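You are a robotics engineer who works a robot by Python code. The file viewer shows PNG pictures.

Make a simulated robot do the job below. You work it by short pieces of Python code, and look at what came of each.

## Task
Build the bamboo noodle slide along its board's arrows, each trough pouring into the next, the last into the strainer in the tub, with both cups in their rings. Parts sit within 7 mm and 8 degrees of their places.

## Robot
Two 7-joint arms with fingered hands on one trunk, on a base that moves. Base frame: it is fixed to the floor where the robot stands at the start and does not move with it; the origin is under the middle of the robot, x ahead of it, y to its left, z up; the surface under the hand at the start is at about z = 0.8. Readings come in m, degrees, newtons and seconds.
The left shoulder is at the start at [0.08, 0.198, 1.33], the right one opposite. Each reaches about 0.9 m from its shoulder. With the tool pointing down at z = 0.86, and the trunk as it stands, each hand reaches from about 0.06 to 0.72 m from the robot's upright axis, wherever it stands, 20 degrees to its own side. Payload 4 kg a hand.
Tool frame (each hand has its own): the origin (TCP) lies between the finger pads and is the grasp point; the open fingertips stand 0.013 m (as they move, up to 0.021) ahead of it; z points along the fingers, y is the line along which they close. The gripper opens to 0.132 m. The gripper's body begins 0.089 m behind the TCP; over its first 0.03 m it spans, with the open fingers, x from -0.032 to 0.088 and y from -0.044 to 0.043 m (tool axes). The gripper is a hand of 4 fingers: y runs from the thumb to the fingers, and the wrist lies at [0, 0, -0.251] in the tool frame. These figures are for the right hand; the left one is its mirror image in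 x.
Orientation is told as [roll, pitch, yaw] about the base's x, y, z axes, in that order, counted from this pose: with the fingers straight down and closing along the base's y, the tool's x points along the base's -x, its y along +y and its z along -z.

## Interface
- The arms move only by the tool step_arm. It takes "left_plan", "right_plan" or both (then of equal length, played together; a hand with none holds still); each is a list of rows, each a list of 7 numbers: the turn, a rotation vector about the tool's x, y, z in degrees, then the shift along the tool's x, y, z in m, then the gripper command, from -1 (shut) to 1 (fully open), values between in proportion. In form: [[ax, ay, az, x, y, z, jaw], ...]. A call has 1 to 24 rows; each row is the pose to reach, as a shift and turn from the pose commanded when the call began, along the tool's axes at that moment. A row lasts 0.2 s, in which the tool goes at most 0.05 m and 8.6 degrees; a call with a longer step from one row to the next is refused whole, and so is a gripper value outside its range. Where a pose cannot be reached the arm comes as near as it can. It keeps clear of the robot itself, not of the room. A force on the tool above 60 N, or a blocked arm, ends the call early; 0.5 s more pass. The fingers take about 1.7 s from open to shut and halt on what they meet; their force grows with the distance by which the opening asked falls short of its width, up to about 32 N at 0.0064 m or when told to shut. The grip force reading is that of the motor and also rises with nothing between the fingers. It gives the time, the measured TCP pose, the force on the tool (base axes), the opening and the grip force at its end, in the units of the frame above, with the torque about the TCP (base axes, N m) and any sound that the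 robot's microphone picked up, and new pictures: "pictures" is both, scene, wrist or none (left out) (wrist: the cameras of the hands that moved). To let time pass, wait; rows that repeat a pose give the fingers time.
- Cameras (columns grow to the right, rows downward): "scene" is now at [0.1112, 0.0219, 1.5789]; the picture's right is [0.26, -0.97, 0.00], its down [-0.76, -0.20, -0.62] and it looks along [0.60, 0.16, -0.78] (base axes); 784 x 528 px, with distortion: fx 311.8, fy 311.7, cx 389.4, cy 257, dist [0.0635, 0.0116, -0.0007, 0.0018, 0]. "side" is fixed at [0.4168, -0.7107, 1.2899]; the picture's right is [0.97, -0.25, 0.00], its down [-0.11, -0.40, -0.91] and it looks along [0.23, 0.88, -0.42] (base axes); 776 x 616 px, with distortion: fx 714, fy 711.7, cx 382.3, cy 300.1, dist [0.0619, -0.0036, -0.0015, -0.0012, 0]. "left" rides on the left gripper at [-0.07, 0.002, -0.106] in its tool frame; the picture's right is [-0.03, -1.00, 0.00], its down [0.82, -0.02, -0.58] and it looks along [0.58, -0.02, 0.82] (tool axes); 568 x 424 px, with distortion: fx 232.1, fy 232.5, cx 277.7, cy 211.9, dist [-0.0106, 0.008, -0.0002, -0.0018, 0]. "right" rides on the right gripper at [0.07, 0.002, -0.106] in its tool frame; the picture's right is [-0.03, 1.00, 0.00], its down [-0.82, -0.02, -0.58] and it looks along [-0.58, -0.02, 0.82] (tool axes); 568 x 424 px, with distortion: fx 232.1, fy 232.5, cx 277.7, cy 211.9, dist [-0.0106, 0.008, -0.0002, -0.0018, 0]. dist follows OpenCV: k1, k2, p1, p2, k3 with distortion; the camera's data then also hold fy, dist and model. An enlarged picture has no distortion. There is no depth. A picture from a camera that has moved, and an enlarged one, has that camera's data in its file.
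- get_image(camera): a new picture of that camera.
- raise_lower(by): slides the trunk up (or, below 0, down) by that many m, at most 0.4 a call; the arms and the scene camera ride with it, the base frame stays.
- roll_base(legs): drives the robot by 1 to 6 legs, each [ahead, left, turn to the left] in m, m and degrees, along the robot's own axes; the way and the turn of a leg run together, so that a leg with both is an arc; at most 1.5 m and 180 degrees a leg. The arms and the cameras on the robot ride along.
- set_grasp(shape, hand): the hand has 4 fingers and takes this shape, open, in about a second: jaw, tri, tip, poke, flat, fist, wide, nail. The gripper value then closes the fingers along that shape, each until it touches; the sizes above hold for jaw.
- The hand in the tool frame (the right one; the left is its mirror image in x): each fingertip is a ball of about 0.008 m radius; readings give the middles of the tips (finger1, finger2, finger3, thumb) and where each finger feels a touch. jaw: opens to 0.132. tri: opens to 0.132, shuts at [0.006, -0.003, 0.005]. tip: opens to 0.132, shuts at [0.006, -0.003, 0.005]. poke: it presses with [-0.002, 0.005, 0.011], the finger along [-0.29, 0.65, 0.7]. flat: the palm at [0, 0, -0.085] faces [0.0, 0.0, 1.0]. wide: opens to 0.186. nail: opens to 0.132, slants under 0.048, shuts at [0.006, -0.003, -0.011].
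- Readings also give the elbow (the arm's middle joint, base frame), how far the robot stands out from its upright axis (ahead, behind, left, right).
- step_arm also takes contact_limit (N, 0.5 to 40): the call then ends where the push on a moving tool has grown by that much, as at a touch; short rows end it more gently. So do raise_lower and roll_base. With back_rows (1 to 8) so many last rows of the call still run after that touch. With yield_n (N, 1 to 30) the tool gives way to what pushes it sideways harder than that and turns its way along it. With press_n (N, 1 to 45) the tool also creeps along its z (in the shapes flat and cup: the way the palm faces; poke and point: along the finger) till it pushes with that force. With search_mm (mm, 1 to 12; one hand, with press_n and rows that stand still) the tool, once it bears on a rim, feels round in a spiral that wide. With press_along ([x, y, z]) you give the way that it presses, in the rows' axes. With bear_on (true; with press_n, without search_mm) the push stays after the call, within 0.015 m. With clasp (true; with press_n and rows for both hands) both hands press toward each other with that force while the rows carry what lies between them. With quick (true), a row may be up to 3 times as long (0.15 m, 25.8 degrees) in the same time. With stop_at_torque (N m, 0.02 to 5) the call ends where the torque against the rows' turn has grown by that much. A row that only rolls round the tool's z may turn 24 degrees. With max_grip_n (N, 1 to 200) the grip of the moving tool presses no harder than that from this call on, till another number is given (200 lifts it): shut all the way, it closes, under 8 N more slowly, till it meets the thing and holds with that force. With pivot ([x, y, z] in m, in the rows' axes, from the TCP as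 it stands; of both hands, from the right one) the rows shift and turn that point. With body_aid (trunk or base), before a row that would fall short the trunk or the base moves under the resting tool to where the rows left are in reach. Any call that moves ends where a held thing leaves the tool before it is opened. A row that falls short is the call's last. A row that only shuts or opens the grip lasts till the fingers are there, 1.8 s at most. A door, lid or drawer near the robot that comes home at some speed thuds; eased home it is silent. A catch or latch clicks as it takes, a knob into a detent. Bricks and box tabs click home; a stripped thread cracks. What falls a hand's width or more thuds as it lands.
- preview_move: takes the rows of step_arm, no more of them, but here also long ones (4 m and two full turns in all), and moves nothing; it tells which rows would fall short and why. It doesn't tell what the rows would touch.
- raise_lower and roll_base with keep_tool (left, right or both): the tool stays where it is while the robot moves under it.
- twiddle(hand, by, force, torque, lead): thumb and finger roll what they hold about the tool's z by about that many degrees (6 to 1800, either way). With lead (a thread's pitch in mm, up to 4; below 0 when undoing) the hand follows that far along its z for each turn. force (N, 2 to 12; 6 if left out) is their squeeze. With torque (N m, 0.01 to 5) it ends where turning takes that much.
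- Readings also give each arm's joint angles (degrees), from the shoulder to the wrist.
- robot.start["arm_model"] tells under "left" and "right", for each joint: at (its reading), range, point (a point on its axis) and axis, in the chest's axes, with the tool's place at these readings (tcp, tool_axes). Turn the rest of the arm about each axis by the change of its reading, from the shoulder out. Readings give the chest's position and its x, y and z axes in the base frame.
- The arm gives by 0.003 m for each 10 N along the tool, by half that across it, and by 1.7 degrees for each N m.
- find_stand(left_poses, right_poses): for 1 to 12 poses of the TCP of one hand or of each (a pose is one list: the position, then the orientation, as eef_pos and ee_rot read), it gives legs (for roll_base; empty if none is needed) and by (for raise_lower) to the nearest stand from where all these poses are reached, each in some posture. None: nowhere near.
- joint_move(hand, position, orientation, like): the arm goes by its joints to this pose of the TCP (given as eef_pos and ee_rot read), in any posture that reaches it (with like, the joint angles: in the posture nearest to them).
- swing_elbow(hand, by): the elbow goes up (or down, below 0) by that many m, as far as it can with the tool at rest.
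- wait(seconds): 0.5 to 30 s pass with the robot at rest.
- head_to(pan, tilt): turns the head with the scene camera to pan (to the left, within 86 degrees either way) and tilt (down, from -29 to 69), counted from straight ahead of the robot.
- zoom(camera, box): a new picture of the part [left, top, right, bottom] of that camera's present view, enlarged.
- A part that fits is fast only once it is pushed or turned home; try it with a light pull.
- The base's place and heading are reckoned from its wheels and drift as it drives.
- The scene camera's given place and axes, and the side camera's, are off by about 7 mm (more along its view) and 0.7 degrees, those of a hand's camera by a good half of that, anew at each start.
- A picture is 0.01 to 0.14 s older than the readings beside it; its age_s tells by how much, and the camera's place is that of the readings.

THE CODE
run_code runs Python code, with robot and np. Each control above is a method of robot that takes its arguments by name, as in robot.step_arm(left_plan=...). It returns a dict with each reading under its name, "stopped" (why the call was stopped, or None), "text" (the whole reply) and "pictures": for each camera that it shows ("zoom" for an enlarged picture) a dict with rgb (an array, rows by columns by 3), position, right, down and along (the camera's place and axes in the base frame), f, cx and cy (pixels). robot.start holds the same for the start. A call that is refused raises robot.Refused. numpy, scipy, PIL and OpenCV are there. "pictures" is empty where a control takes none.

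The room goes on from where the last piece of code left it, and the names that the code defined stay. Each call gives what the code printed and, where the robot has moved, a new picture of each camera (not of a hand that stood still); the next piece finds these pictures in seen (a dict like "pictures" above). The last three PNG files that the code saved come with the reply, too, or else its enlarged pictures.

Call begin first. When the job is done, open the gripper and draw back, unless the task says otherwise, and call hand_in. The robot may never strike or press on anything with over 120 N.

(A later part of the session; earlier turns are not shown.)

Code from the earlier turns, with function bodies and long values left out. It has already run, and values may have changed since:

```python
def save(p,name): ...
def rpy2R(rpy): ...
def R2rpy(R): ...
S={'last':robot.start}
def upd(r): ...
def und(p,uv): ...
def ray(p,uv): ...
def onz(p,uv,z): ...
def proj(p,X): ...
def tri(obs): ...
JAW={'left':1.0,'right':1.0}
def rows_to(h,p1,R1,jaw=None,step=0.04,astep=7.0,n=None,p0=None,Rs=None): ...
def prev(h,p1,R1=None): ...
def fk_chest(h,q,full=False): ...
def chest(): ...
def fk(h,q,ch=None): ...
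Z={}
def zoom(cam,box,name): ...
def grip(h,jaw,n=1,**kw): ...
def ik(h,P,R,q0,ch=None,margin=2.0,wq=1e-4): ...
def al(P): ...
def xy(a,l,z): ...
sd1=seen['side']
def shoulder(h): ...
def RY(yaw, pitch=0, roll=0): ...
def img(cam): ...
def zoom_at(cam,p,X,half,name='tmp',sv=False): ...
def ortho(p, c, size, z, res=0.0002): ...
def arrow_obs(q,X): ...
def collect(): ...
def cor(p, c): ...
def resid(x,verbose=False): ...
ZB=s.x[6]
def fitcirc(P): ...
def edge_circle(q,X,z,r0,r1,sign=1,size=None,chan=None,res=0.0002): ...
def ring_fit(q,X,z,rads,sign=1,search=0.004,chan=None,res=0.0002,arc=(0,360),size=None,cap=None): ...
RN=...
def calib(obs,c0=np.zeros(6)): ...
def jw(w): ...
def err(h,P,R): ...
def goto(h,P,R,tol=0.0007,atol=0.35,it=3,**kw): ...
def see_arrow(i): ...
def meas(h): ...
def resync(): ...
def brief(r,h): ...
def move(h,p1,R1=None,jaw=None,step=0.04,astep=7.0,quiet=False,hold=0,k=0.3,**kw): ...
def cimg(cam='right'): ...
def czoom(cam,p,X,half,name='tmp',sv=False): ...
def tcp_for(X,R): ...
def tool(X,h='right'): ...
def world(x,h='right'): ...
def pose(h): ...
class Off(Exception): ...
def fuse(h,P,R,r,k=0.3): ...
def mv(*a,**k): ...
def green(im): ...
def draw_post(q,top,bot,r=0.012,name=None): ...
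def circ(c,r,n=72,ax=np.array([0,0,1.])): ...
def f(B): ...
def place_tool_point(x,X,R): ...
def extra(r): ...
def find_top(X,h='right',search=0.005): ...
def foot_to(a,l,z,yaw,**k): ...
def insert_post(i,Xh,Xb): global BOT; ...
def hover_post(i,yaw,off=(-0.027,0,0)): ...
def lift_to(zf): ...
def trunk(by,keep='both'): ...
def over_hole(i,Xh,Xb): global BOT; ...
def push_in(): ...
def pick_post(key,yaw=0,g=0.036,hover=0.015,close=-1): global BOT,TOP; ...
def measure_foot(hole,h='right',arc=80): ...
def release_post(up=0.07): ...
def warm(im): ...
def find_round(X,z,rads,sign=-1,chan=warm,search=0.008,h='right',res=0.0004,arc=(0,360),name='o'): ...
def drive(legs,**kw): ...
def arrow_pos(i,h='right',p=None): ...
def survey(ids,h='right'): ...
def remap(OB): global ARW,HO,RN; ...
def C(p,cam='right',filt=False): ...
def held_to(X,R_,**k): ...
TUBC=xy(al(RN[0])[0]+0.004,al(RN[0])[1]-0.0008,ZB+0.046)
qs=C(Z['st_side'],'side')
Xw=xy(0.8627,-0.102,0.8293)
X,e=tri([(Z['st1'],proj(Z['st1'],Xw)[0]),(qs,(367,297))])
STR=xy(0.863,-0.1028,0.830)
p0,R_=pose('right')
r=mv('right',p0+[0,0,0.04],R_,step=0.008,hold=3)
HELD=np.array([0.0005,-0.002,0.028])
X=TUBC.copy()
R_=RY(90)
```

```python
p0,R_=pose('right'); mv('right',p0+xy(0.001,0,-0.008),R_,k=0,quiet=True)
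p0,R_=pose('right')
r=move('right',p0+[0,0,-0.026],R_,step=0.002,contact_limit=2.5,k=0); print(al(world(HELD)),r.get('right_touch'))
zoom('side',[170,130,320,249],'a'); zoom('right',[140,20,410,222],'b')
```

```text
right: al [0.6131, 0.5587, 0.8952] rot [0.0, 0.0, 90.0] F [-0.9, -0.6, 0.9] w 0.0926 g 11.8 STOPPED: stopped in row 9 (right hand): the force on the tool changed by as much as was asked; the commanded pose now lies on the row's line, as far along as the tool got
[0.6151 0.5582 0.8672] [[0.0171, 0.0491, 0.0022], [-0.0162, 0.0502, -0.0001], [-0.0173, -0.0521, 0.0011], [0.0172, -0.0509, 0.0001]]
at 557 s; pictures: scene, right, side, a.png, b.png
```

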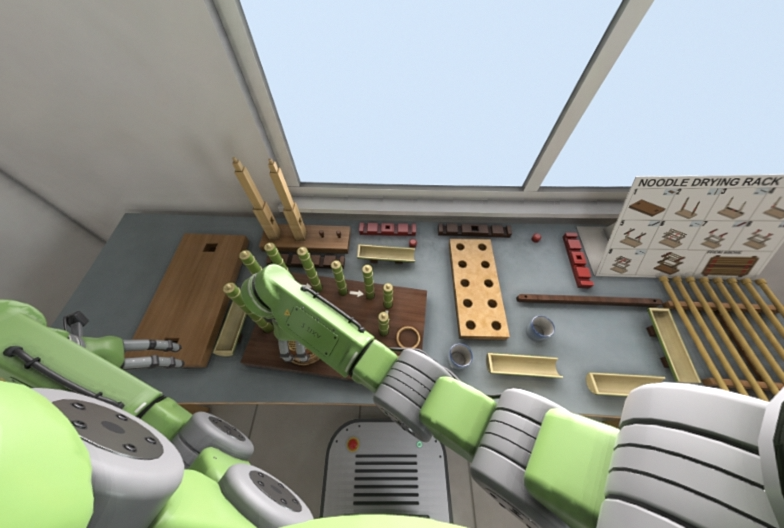

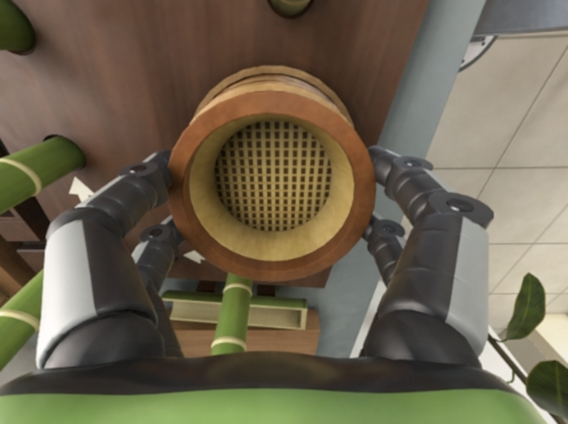

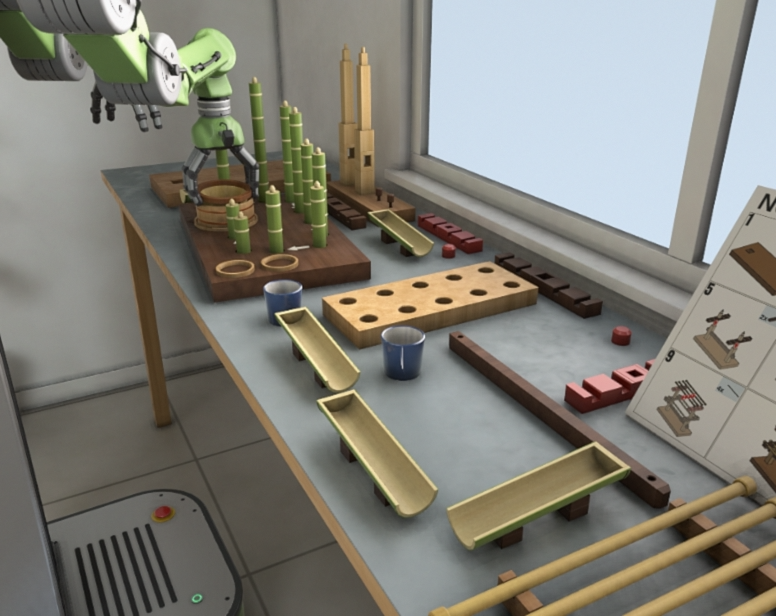

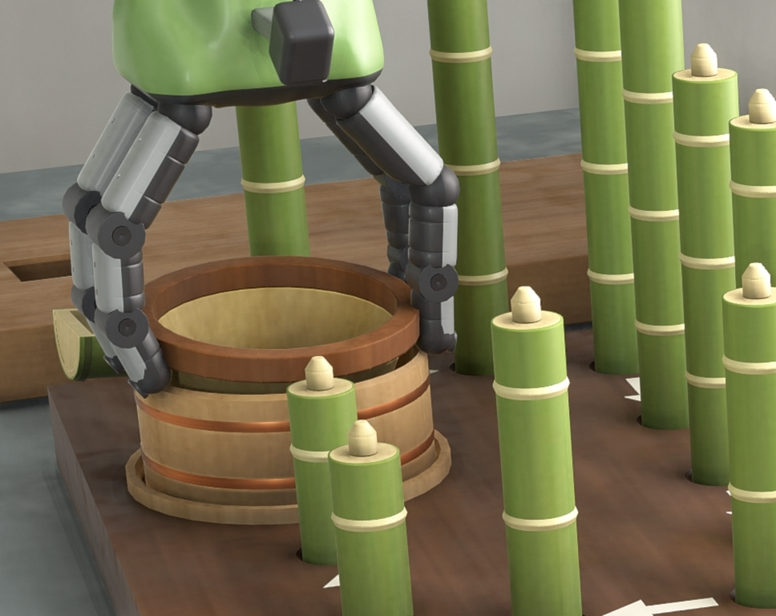

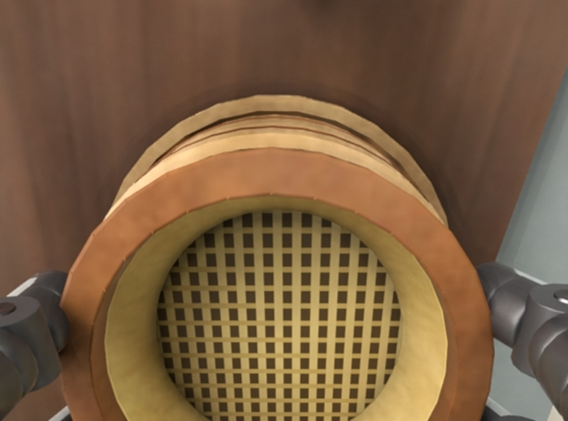

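```python
rows=[[0,0,0,0,0,0,jw(w)] for w in (0.095,0.095,0.099,0.099,0.103,0.103,0.107,0.107,0.112,0.112,0.12,0.132,0.132)]
r=upd(robot.step_arm(right_plan=rows)); JAW['right']=1.0; brief(r,'right'); extra(r)
p0,R_=pose('right'); mv('right',p0+[0,0,0.08],R_,step=0.02,k=0.4)
p=cimg(); X=TUBC+[0,0,0.010]; q=czoom('right',p,X,140,'t'); im,G=ortho(q,X,0.14,X[2]); save(im,'o1.png')
zoom('side',[170,150,290,245],'a')
```

```text
right: al [0.613, 0.5586, 0.8949] rot [0.0, 0.1, 90.0] F [0.2, -0.5, -0.4] w 0.1322 g 0.1 Fm [-0.05, 0.02, 0.15]
right: al [0.6131, 0.5585, 0.9741] rot [-0.1, -0.1, 90.0] F [-0.4, -0.1, -0.5] w 0.1322 g 0.1
at 563 s; pictures: scene, right, side, o1.png, a.png
```

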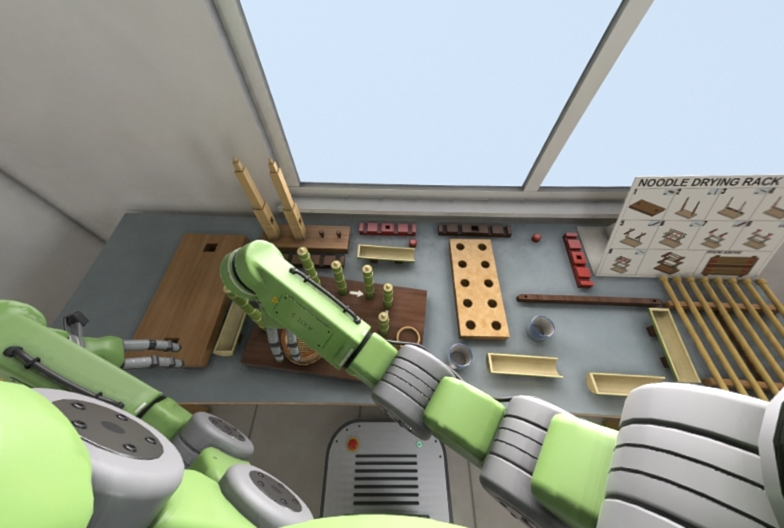

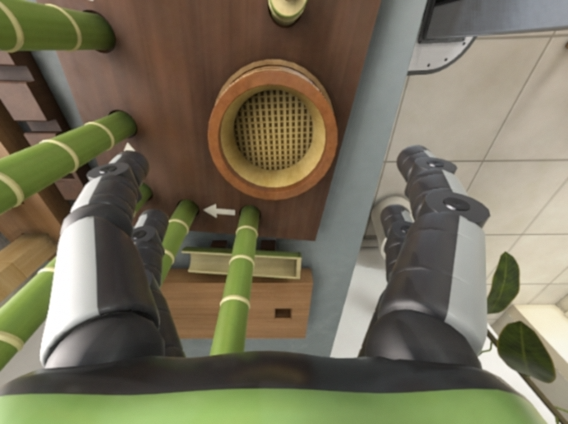

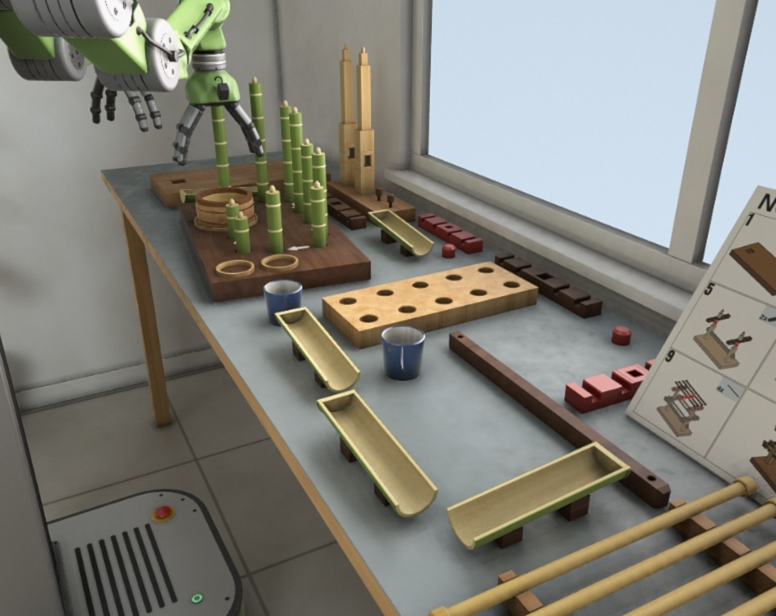

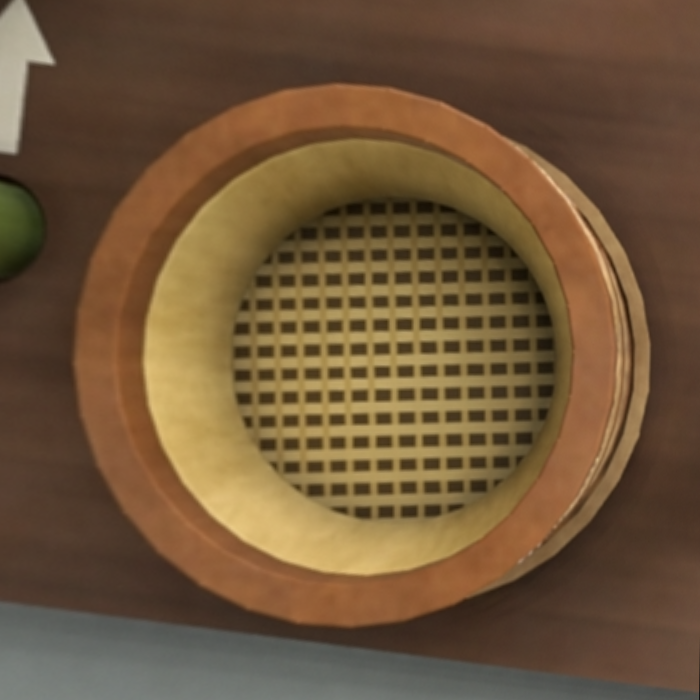

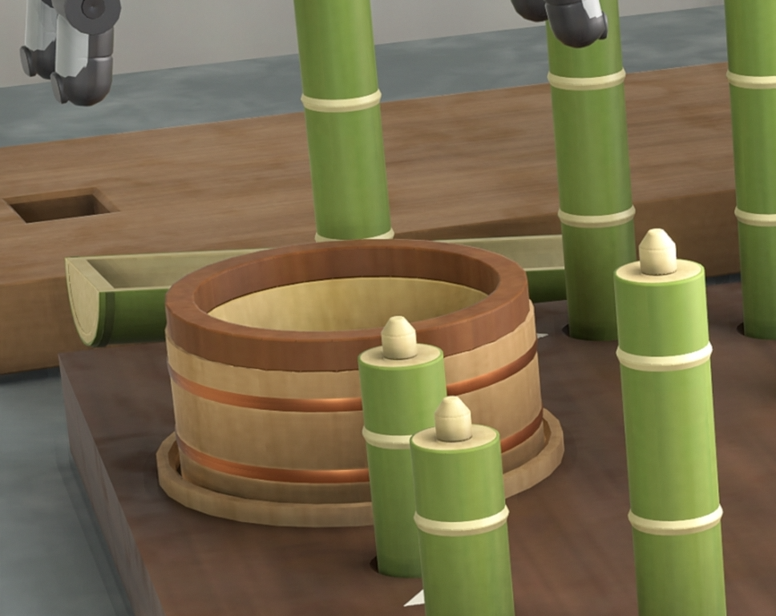

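```python
R_=pose('right')[1]
mv('right',xy(0.61,0.50,1.02),R_,quiet=True)
mv('right',xy(0.65,0.28,1.02),RY(45),quiet=True)
mv('right',xy(0.67,0.0,0.98),RY(0),jaw=jw(0.085),quiet=True)
mv('right',xy(0.665,-0.065,0.92),RY(0),k=0.5)
CUP=xy(0.659,-0.065,0.851); p=cimg(); q=czoom('right',p,CUP,90,'cup1'); im,G=ortho(q,CUP,0.08,CUP[2],0.0002); save(im,'o2.png')
zoom('side',[360,310,450,381],'cup_side')
```

```text
right: al [0.6654, -0.0638, 0.92] rot [0.1, 0.1, 0.2] F [-0.3, -0.2, -0.2] w 0.0846 g 0.1
at 570 s; pictures: scene, right, left, side, o2.png, cup_side.png
```

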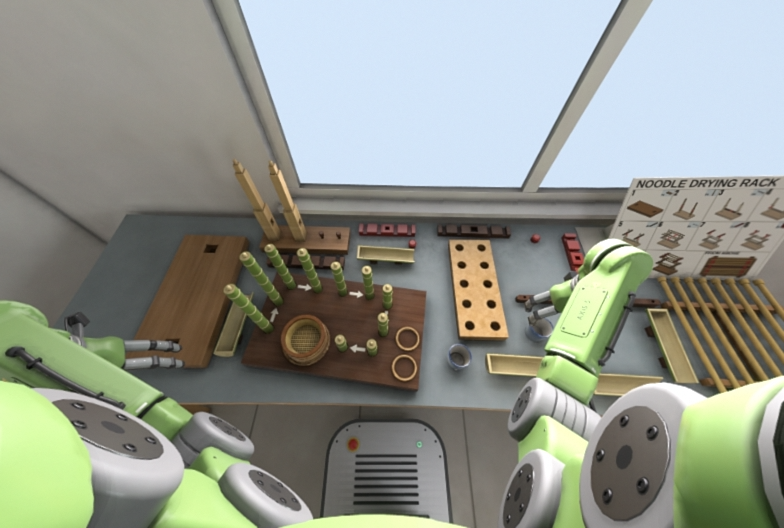

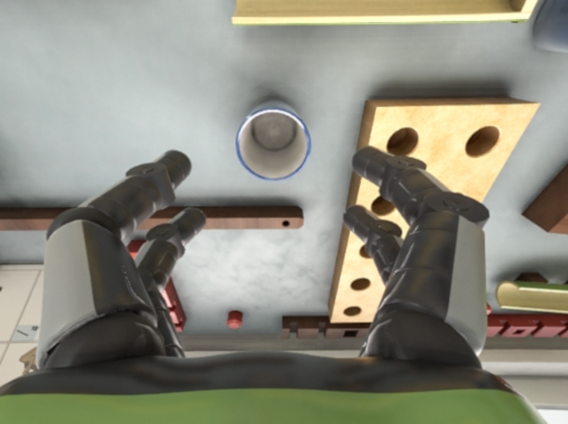

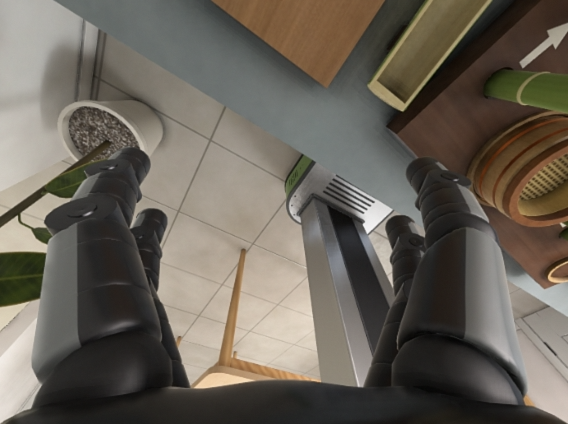

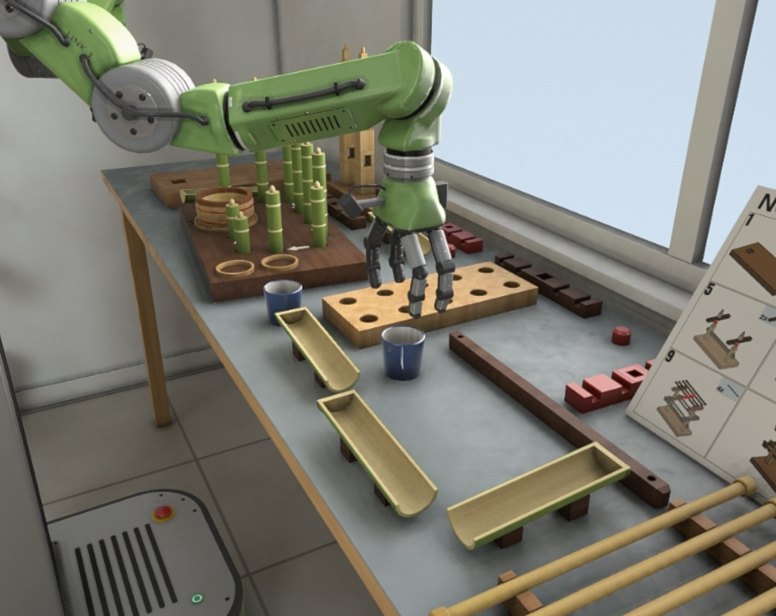

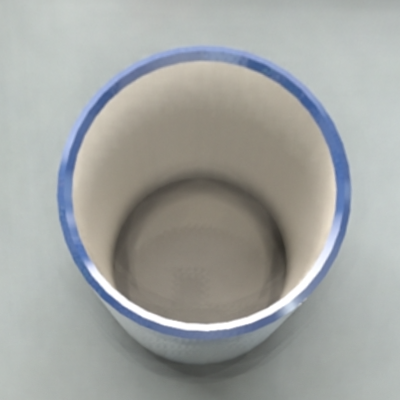

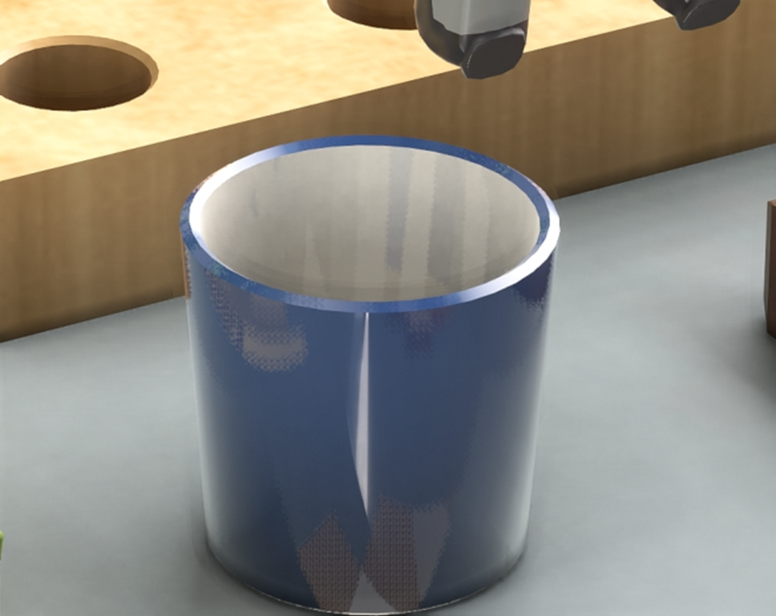

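```python
def blue(im): return (im[...,2]-im[...,0])/(im.mean(2)+20)
def pick_cup(CUP,yaw=0):
    global HELD
    R_=RY(yaw); mv('right',CUP+[0,0,0.035],R_,step=0.02,k=0.5,jaw=jw(0.085))
    upd(robot.wait(seconds=0.8))
    X,rr=find_round(CUP,CUP[2],[0.029],chan=blue,res=0.0003); assert np.linalg.norm(X-CUP)<0.006
    CUP=(CUP+X)/2
    mv('right',CUP+[0,0,-0.010],R_,step=0.006,contact_limit=4)
    r=grip('right',-1,max_grip_n=10); print(r.get('right_touch'))
    zb=tool(np.r_[CUP[:2],0.797])[2]
    p0,R_=pose('right'); r=mv('right',p0+[0,0,0.04],R_,step=0.008,hold=3); t=r.get('right_touch'); print(t)
    X=world([0,0,-0.010]); X,rr=find_round(X,X[2],[0.029],chan=blue,res=0.0003); print('rim in tool',tool(X))
    HELD=np.array([0,np.mean([x[1] for x in t]),zb]); print(HELD)
pick_cup(xy(0.6603,-0.0659,0.852))
zoom('side',[340,240,470,343],'a')
```

```text
right: al [0.6621, -0.0668, 0.8875] rot [0.1, 0.2, 0.2] F [0.4, 0.5, 0.6] w 0.0846 g 0.0
round [ 0.6605 -0.0659  0.852 ] 0.0294 0.78
right: al [0.6616, -0.068, 0.8418] rot [0.1, 0.0, 0.3] F [-0.1, -0.7, -0.2] w 0.0846 g 0.1
right: al [0.6611, -0.0679, 0.8414] rot [0.0, 0.2, -0.3] F [-0.7, 0.1, -0.3] w 0.0396 g 9.4 Fm [0.02, -0.13, -0.09]
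  tips [[0.0172, 0.0261, 0.0049], [-0.0168, 0.0262, 0.0053], [-0.0184, -0.0279, 0.0045], [0.0192, -0.0293, 0.0055]]
[[0.015, 0.0203, 0.0053], [-0.0154, 0.0213, 0.005], [-0.0166, -0.0226, 0.0044], [0.0162, -0.0242, 0.0049]]
right: al [0.661, -0.0664, 0.8823] rot [-0.1, 0.2, -0.2] F [-0.9, 0.9, -1.4] w 0.0402 g 9.7 Fm [0.04, -0.09, -0.37]
[[0.015, 0.0212, 0.0044], [-0.0164, 0.0205, 0.0043], [-0.017, -0.0232, 0.0047], [0.017, -0.0227, 0.0038]]
round [ 0.6617 -0.0658  0.892 ] 0.0291 0.33
rim in tool [-0.0009  0.0007 -0.01  ]
[ 0.     -0.001   0.0449]
at 578 s; pictures: scene, right, side, o.png, a.png
```

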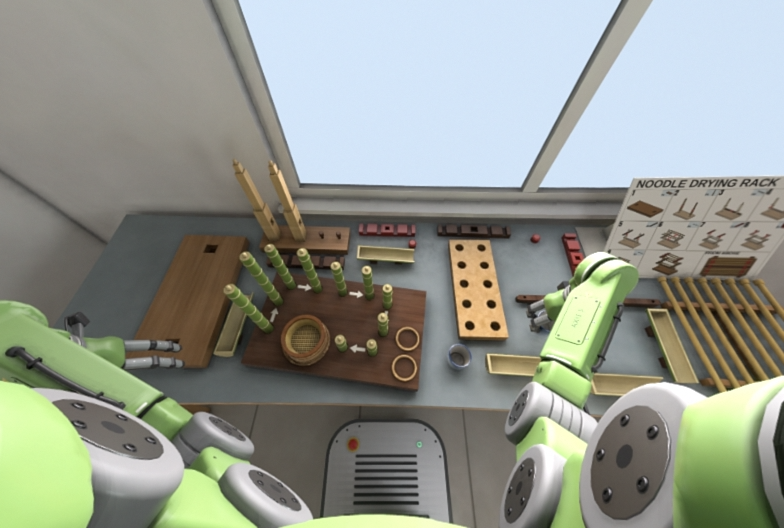

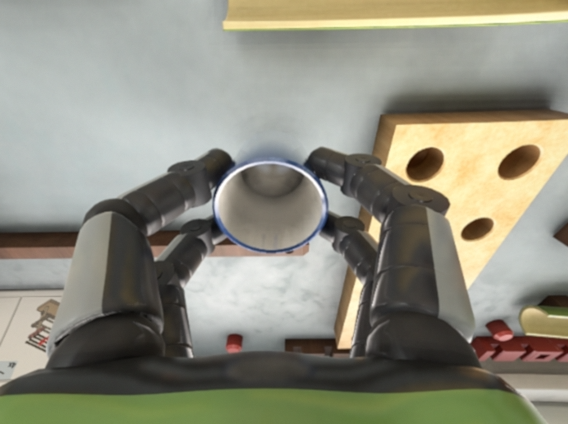

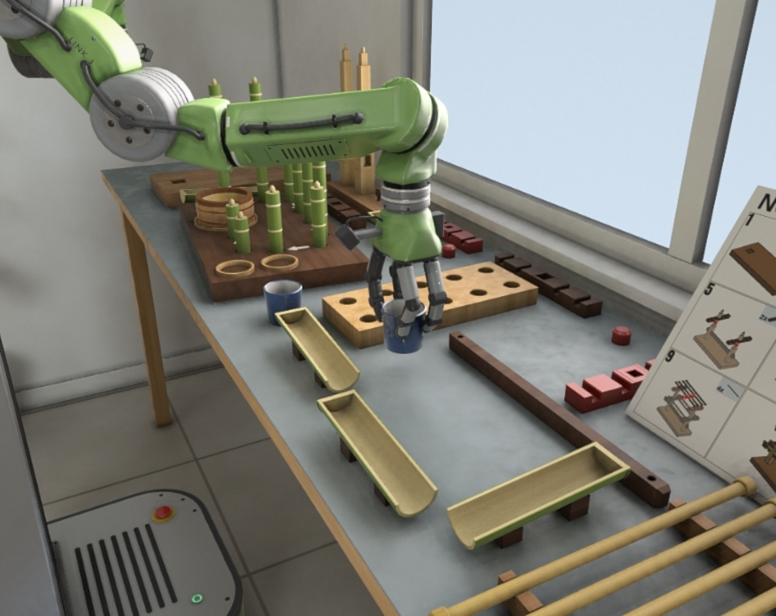

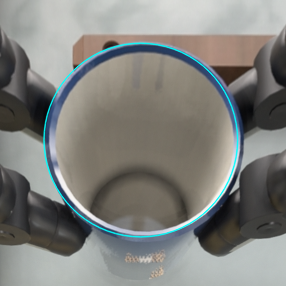

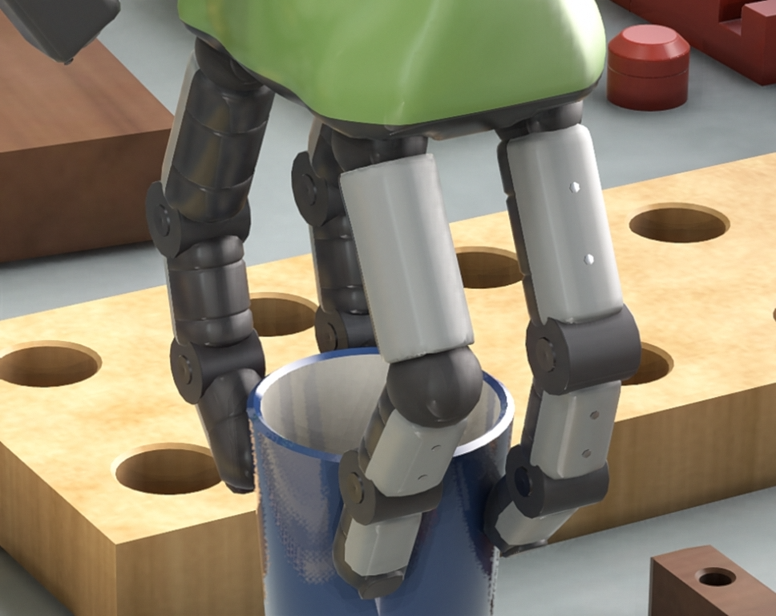

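```python
HELD=np.array([0.0003,-0.0005,0.045])
held_to(xy(0.66,-0.066,0.885),RY(0),step=0.02,quiet=True)
held_to(xy(0.65,0.15,0.885),RY(74),step=0.03,quiet=True)
R_=RY(74); X=RN[1].copy(); X[2]=0.88; held_to(X,R_,step=0.02,k=0.5)
X[2]=0.850; held_to(X,R_,step=0.01,k=0.5)
czoom('side',cimg('side'),RN[1]+[0,0,0.02],55,'a',True); zoom('right',[190,85,355,208],'b')
```

```text
right: al [0.6227, 0.2926, 0.9245] rot [-0.1, 0.1, 73.8] F [0.4, 0.4, -0.9] w 0.0415 g 9.4
right: al [0.6232, 0.2906, 0.8927] rot [-0.2, 0.1, 73.9] F [0.2, 0.0, -0.8] w 0.0415 g 10.1
at 585 s; pictures: scene, right, side, a.png, b.png
```

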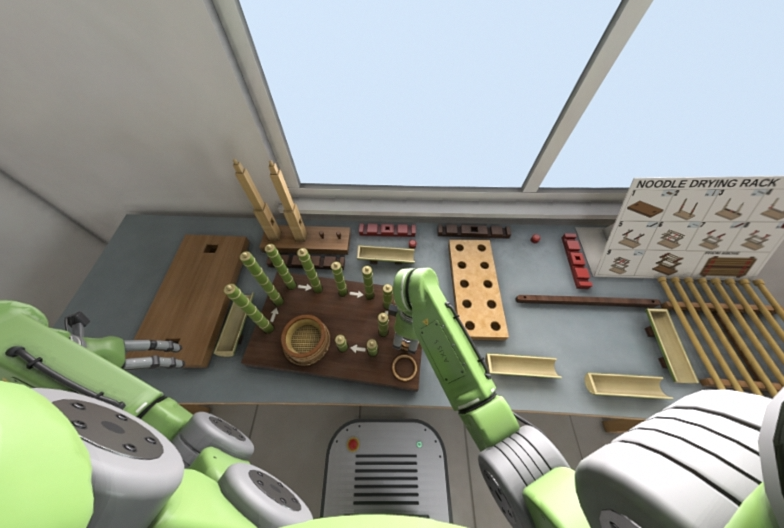

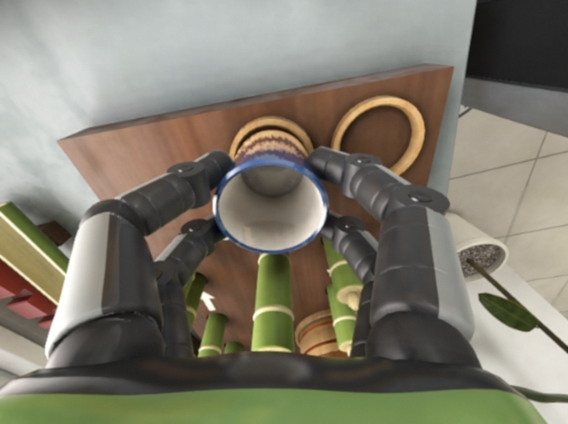

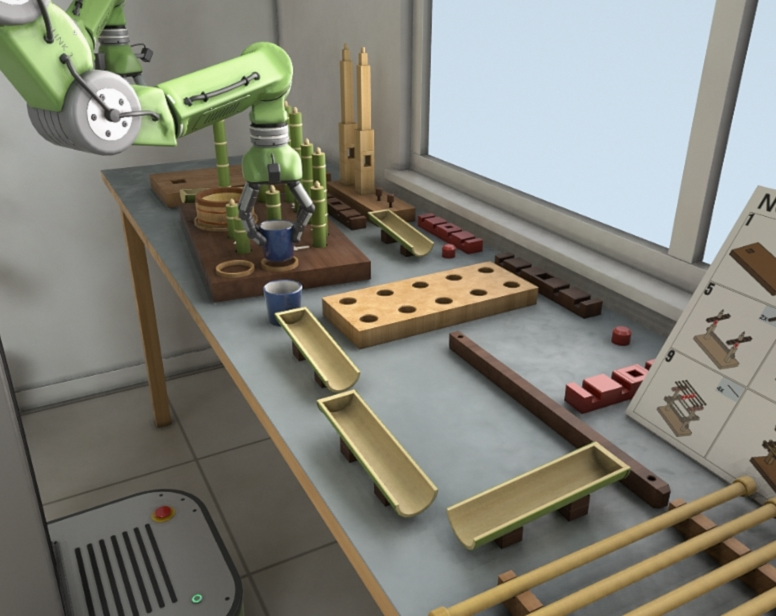

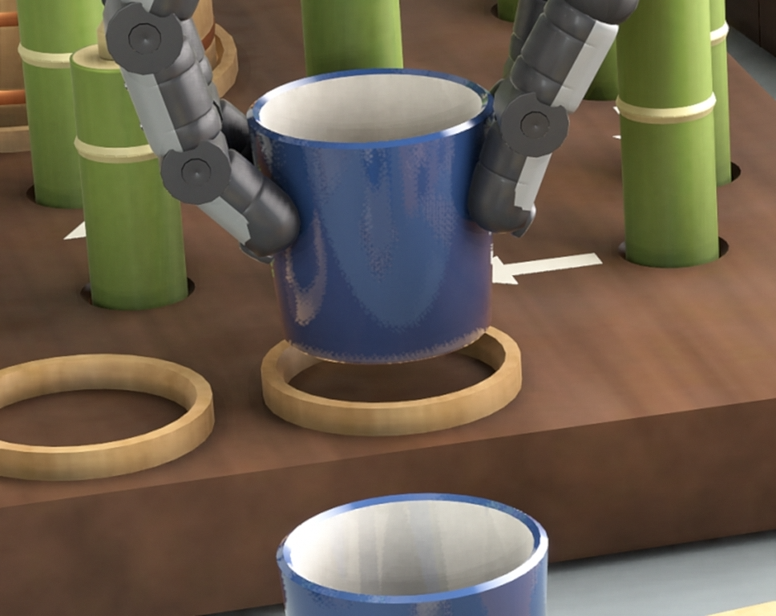

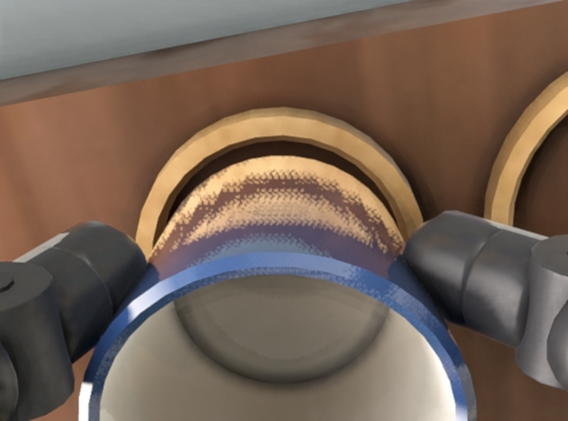

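```python
p0,R_=pose('right')
r=move('right',p0+xy(0.0004,0,-0.022),R_,step=0.002,contact_limit=3,k=0); z=world(HELD)[2]; print(z); assert z<0.838
grip('right',jw(0.07),n=5); p0,R_=pose('right'); mv('right',p0+[0,0,0.06],R_,step=0.02)
czoom('side',cimg('side'),RN[1]+[0,0,0.02],55,'a',True)
mv('right',xy(0.62,0.21,0.94),RY(45),jaw=jw(0.085),quiet=True)
mv('right',xy(0.59,0.172,0.92),RY(0),k=0.5)
p=cimg(); X=onz(C(sd1,'side'),(283,287),0.852); print(al(X))
X,rr=find_round(xy(0.578,0.172,0.852),0.852,[0.029],chan=blue,res=0.0003,search=0.015)
```

```text
right: al [0.6233, 0.292, 0.8784] rot [0.0, 0.0, 73.8] F [-0.3, -0.3, -0.8] w 0.041 g 10.4 STOPPED: stopped in row 11 (right hand): the force on the tool changed by as much as was asked; the commanded pose now lies on the row's line, as far along as the tool got
0.8333999999999999
right: al [0.6231, 0.2915, 0.8802] rot [-0.1, 0.0, 73.8] F [0.2, 0.4, -0.8] w 0.0691 g 0.1 Fm [-0.01, 0.11, -0.36]
  tips [[0.018, 0.0418, 0.0048], [-0.018, 0.0428, 0.0045], [-0.0179, -0.0419, 0.005], [0.0188, -0.0423, 0.0052]]
right: al [0.6243, 0.2903, 0.9408] rot [-0.1, 0.0, 73.8] F [0.4, -0.7, 0.6] w 0.0692 g 0.1
right: al [0.5907, 0.1715, 0.922] rot [-0.2, 0.1, 0.2] F [0.6, -0.2, 0.2] w 0.0823 g 0.0
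[0.5794 0.1607 0.852 ]
round [0.5787 0.1609 0.852 ] 0.029 0.8
at 594 s; pictures: scene, right, side, a.png, o.png
```

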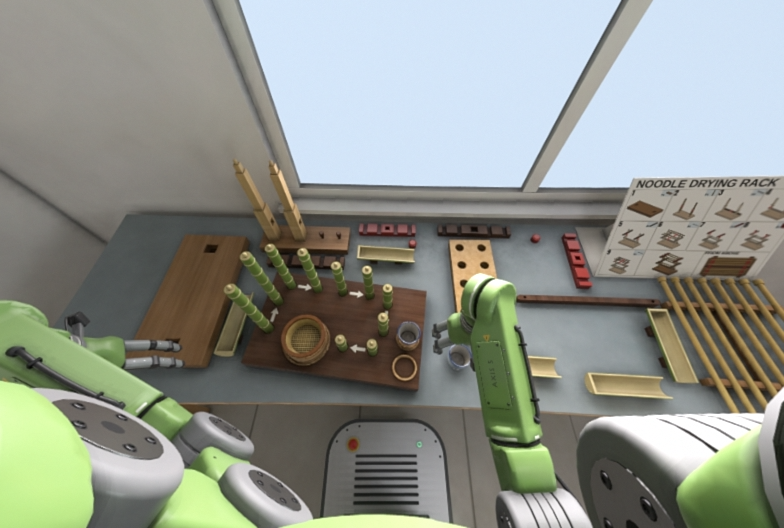

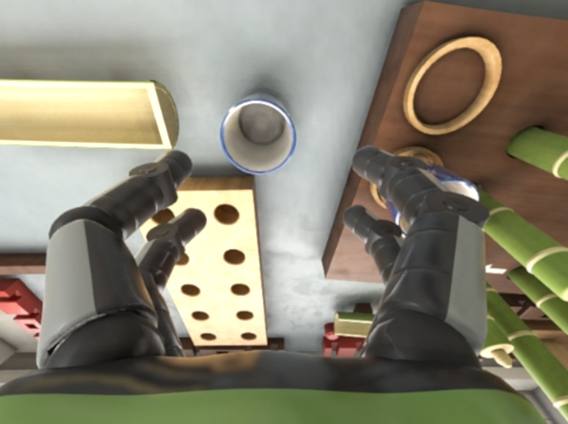

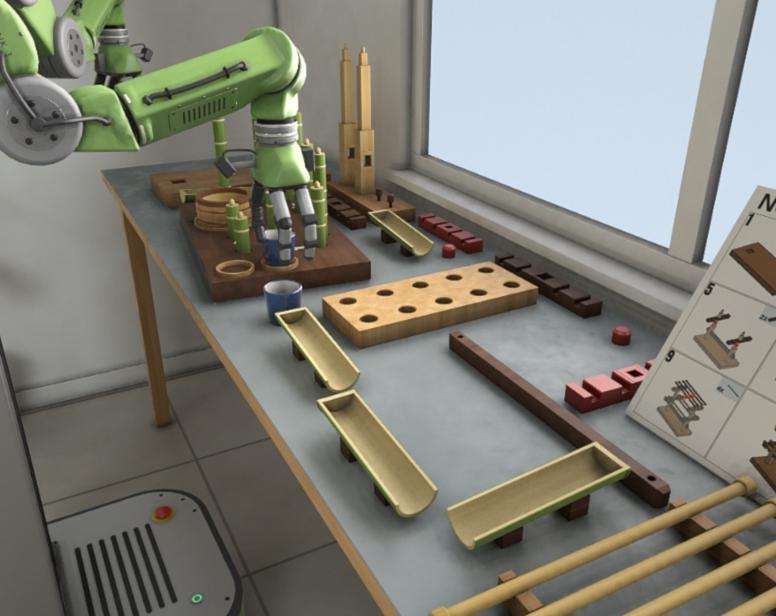

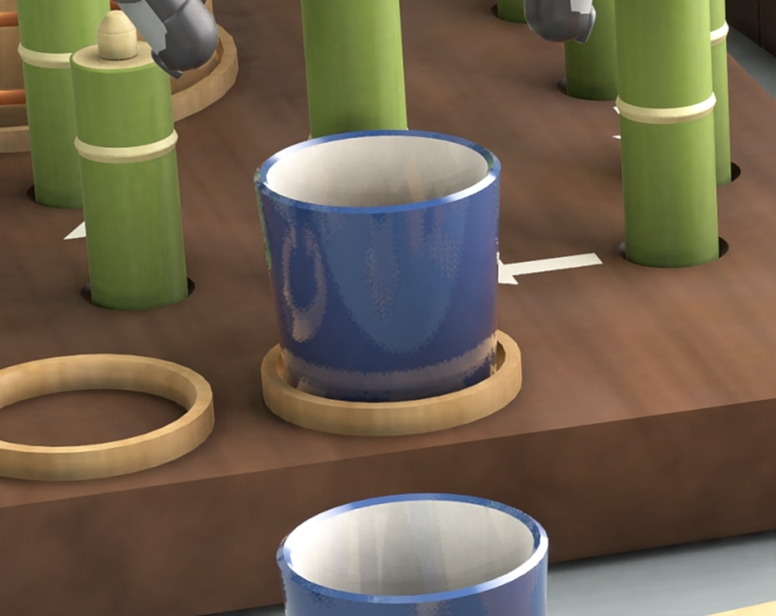

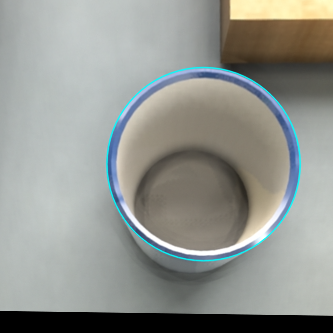

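```python
def pick_cup(CUP,yaw=0,w=0.075):
    global HELD
    R_=RY(yaw); mv('right',CUP+[0,0,0.035],R_,step=0.02,k=0.5,jaw=jw(w))
    upd(robot.wait(seconds=0.8))
    X,rr=find_round(CUP,CUP[2],[0.029],chan=blue,res=0.0003); assert np.linalg.norm(X-CUP)<0.006
    CUP=(CUP+X)/2
    mv('right',CUP+[0,0,-0.009],R_,step=0.006,contact_limit=3)
    r=grip('right',-1,max_grip_n=10); print(r.get('right_touch'))
    zb=tool(np.r_[CUP[:2],0.797])[2]
    p0,R_=pose('right'); r=mv('right',p0+[0,0,0.04],R_,step=0.008,hold=3); t=r.get('right_touch'); print(t)
    HELD=np.array([0.0003,np.mean([x[1] for x in t])+0.0005,zb]); print(HELD)
pick_cup(X)
held_to(xy(0.575,0.165,0.875),RY(0),step=0.02,quiet=True)
held_to(xy(0.545,0.25,0.875),RY(5),step=0.02,quiet=True)
R_=RY(5); X=RN[2].copy(); X[2]=0.875; held_to(X,R_,step=0.02,k=0.5)
X[2]=0.850; held_to(X,R_,step=0.01,k=0.5)
czoom('side',cimg('side'),RN[2]+[0,0,0.02],55,'a',True); zoom('right',[190,85,355,208],'b')
```

```text
right: al [0.5784, 0.1601, 0.8874] rot [-0.1, 0.1, 0.2] F [-0.8, -0.2, -0.5] w 0.0745 g 0.0
round [0.5804 0.1597 0.852 ] 0.0291 0.75
right: al [0.5802, 0.1612, 0.8428] rot [-0.1, 0.2, 0.2] F [0.1, -0.1, 0.4] w 0.0746 g 0.0
right: al [0.58, 0.1612, 0.8426] rot [-0.2, 0.1, 0.2] F [-1.0, -0.1, -0.1] w 0.0396 g 7.3 Fm [-0.01, 0.01, 0.08]
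  tips [[0.0184, 0.0281, 0.0053], [-0.0176, 0.0273, 0.0054], [-0.0177, -0.0275, 0.0047], [0.0186, -0.0268, 0.0051]]
[[0.0139, 0.0236, 0.0051], [-0.0149, 0.022, 0.0034], [-0.0139, -0.0231, 0.0046], [0.0161, -0.0212, 0.0035]]
right: al [0.579, 0.1598, 0.8831] rot [-0.2, 0.1, 0.2] F [0.7, -0.4, -0.7] w 0.0389 g 9.4 Fm [-0.24, -0.33, -0.86]
[[0.0147, 0.0241, 0.0048], [-0.0153, 0.0218, 0.0044], [-0.0156, -0.0228, 0.0036], [0.0158, -0.0218, 0.0056]]
[0.0003 0.0008 0.0459]
right: al [0.5497, 0.3011, 0.9202] rot [0.1, -0.1, 5.2] F [0.7, -0.5, -1.4] w 0.0385 g 9.8
right: al [0.5488, 0.2987, 0.8967] rot [0.1, 0.0, 5.2] F [0.1, 0.2, -1.0] w 0.0385 g 10.2
at 607 s; pictures: scene, right, side, o.png, a.png, b.png
```

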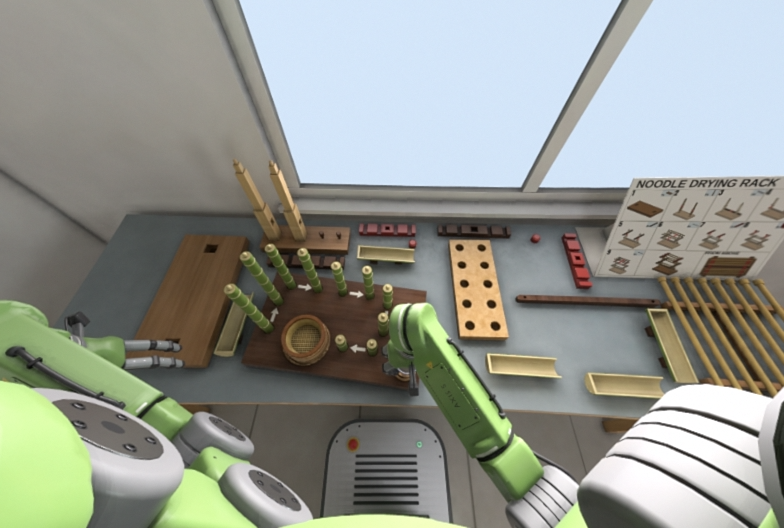

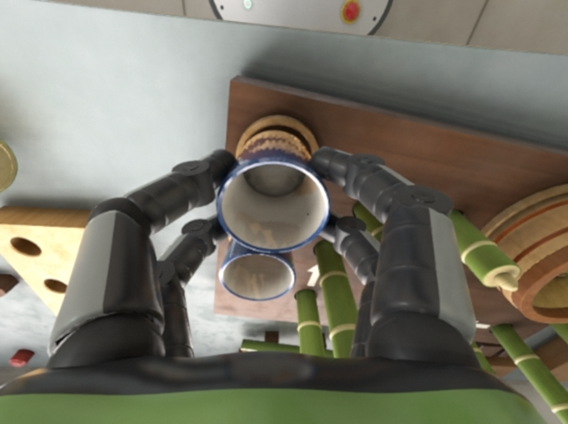

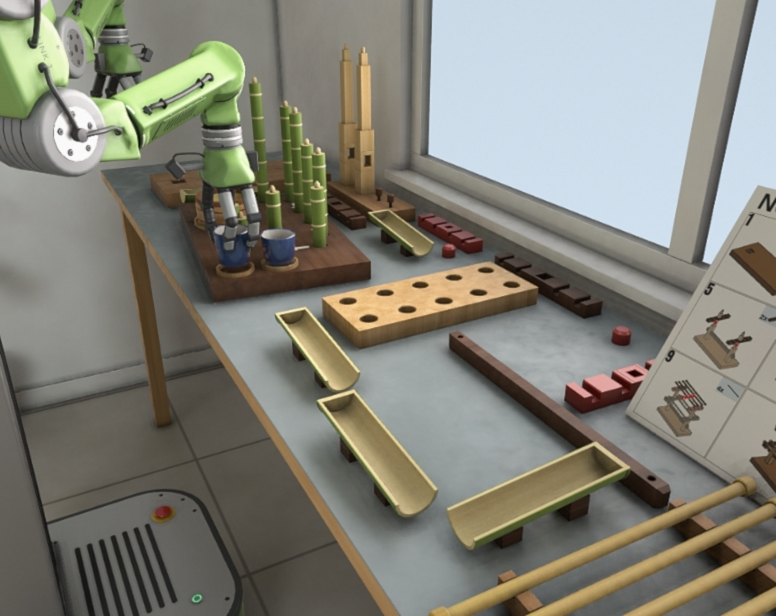

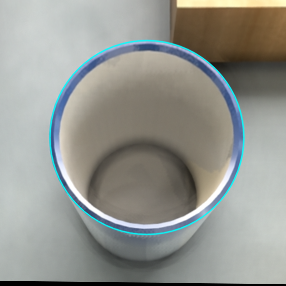

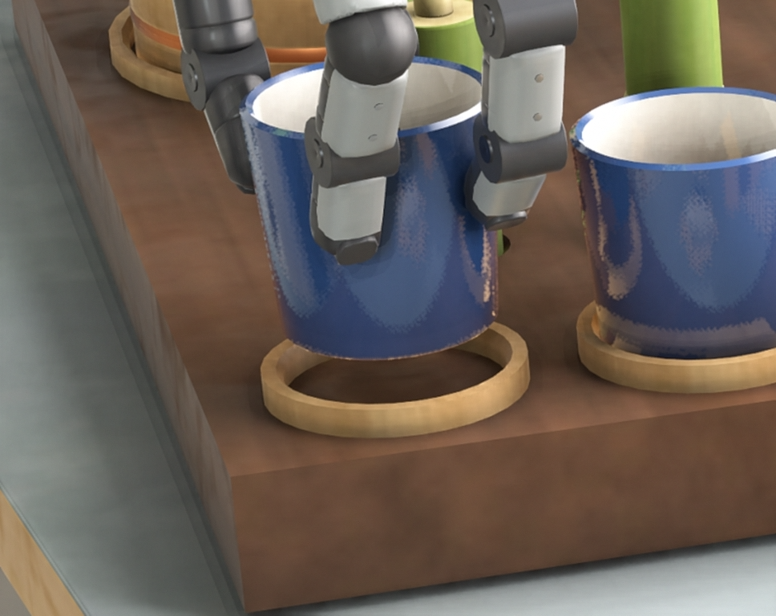

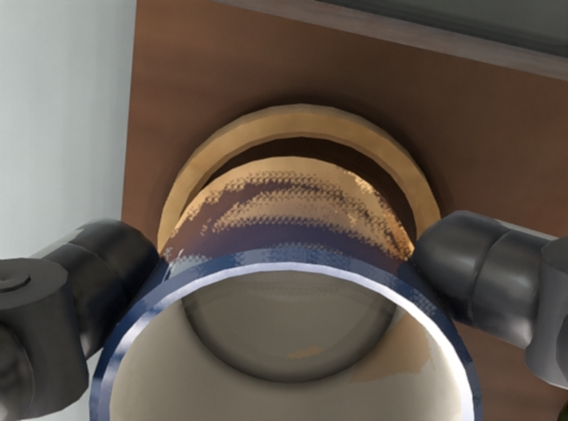

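```python
p0,R_=pose('right'); mv('right',p0+xy(0.0002,0.0018,-0.002),R_,k=0,quiet=True)
p0,R_=pose('right')
r=move('right',p0+[0,0,-0.022],R_,step=0.002,contact_limit=3,k=0); z=world(HELD)[2]; print(z); assert z<0.838
grip('right',jw(0.064),n=5); p0,R_=pose('right'); mv('right',p0+[0,0,0.07],R_,step=0.02)
czoom('side',cimg('side'),(RN[1]+RN[2])/2+[0,0,0.02],60,'a',True)
mv('right',xy(0.60,0.25,1.0),RY(5),quiet=True)
mv('right',xy(0.80,0.24,1.02),RY(45),quiet=True)
mv('right',xy(0.885,0.33,0.97),RY(90),jaw=jw(0.075),k=0.5)
zoom('right',[130,0,440,231],'b'); zoom('side',[355,190,465,277],'sD')
```

```text
right: al [0.5495, 0.3003, 0.8814] rot [0.2, -0.1, 5.2] F [0.6, -0.5, -1.0] w 0.0379 g 10.6 STOPPED: stopped in row 10 (right hand): the force on the tool changed by as much as was asked; the commanded pose now lies on the row's line, as far along as the tool got
0.8354623693407586
right: al [0.5491, 0.3015, 0.8825] rot [0.2, -0.1, 5.2] F [0.4, -0.2, 0.2] w 0.0638 g 0.0 Fm [-0.05, 0.03, -0.25]
  tips [[0.0181, 0.0398, 0.0037], [-0.0186, 0.039, 0.0053], [-0.0179, -0.04, 0.0052], [0.0189, -0.0402, 0.0047]]
right: al [0.5489, 0.3019, 0.951] rot [0.2, -0.1, 5.2] F [0.5, -0.9, 0.3] w 0.0638 g 0.0
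right: al [0.8854, 0.3287, 0.9697] rot [0.2, 0.0, 89.7] F [-0.6, 0.2, 0.2] w 0.0744 g 0.0
at 618 s; pictures: scene, right, side, a.png, b.png, sD.png
```

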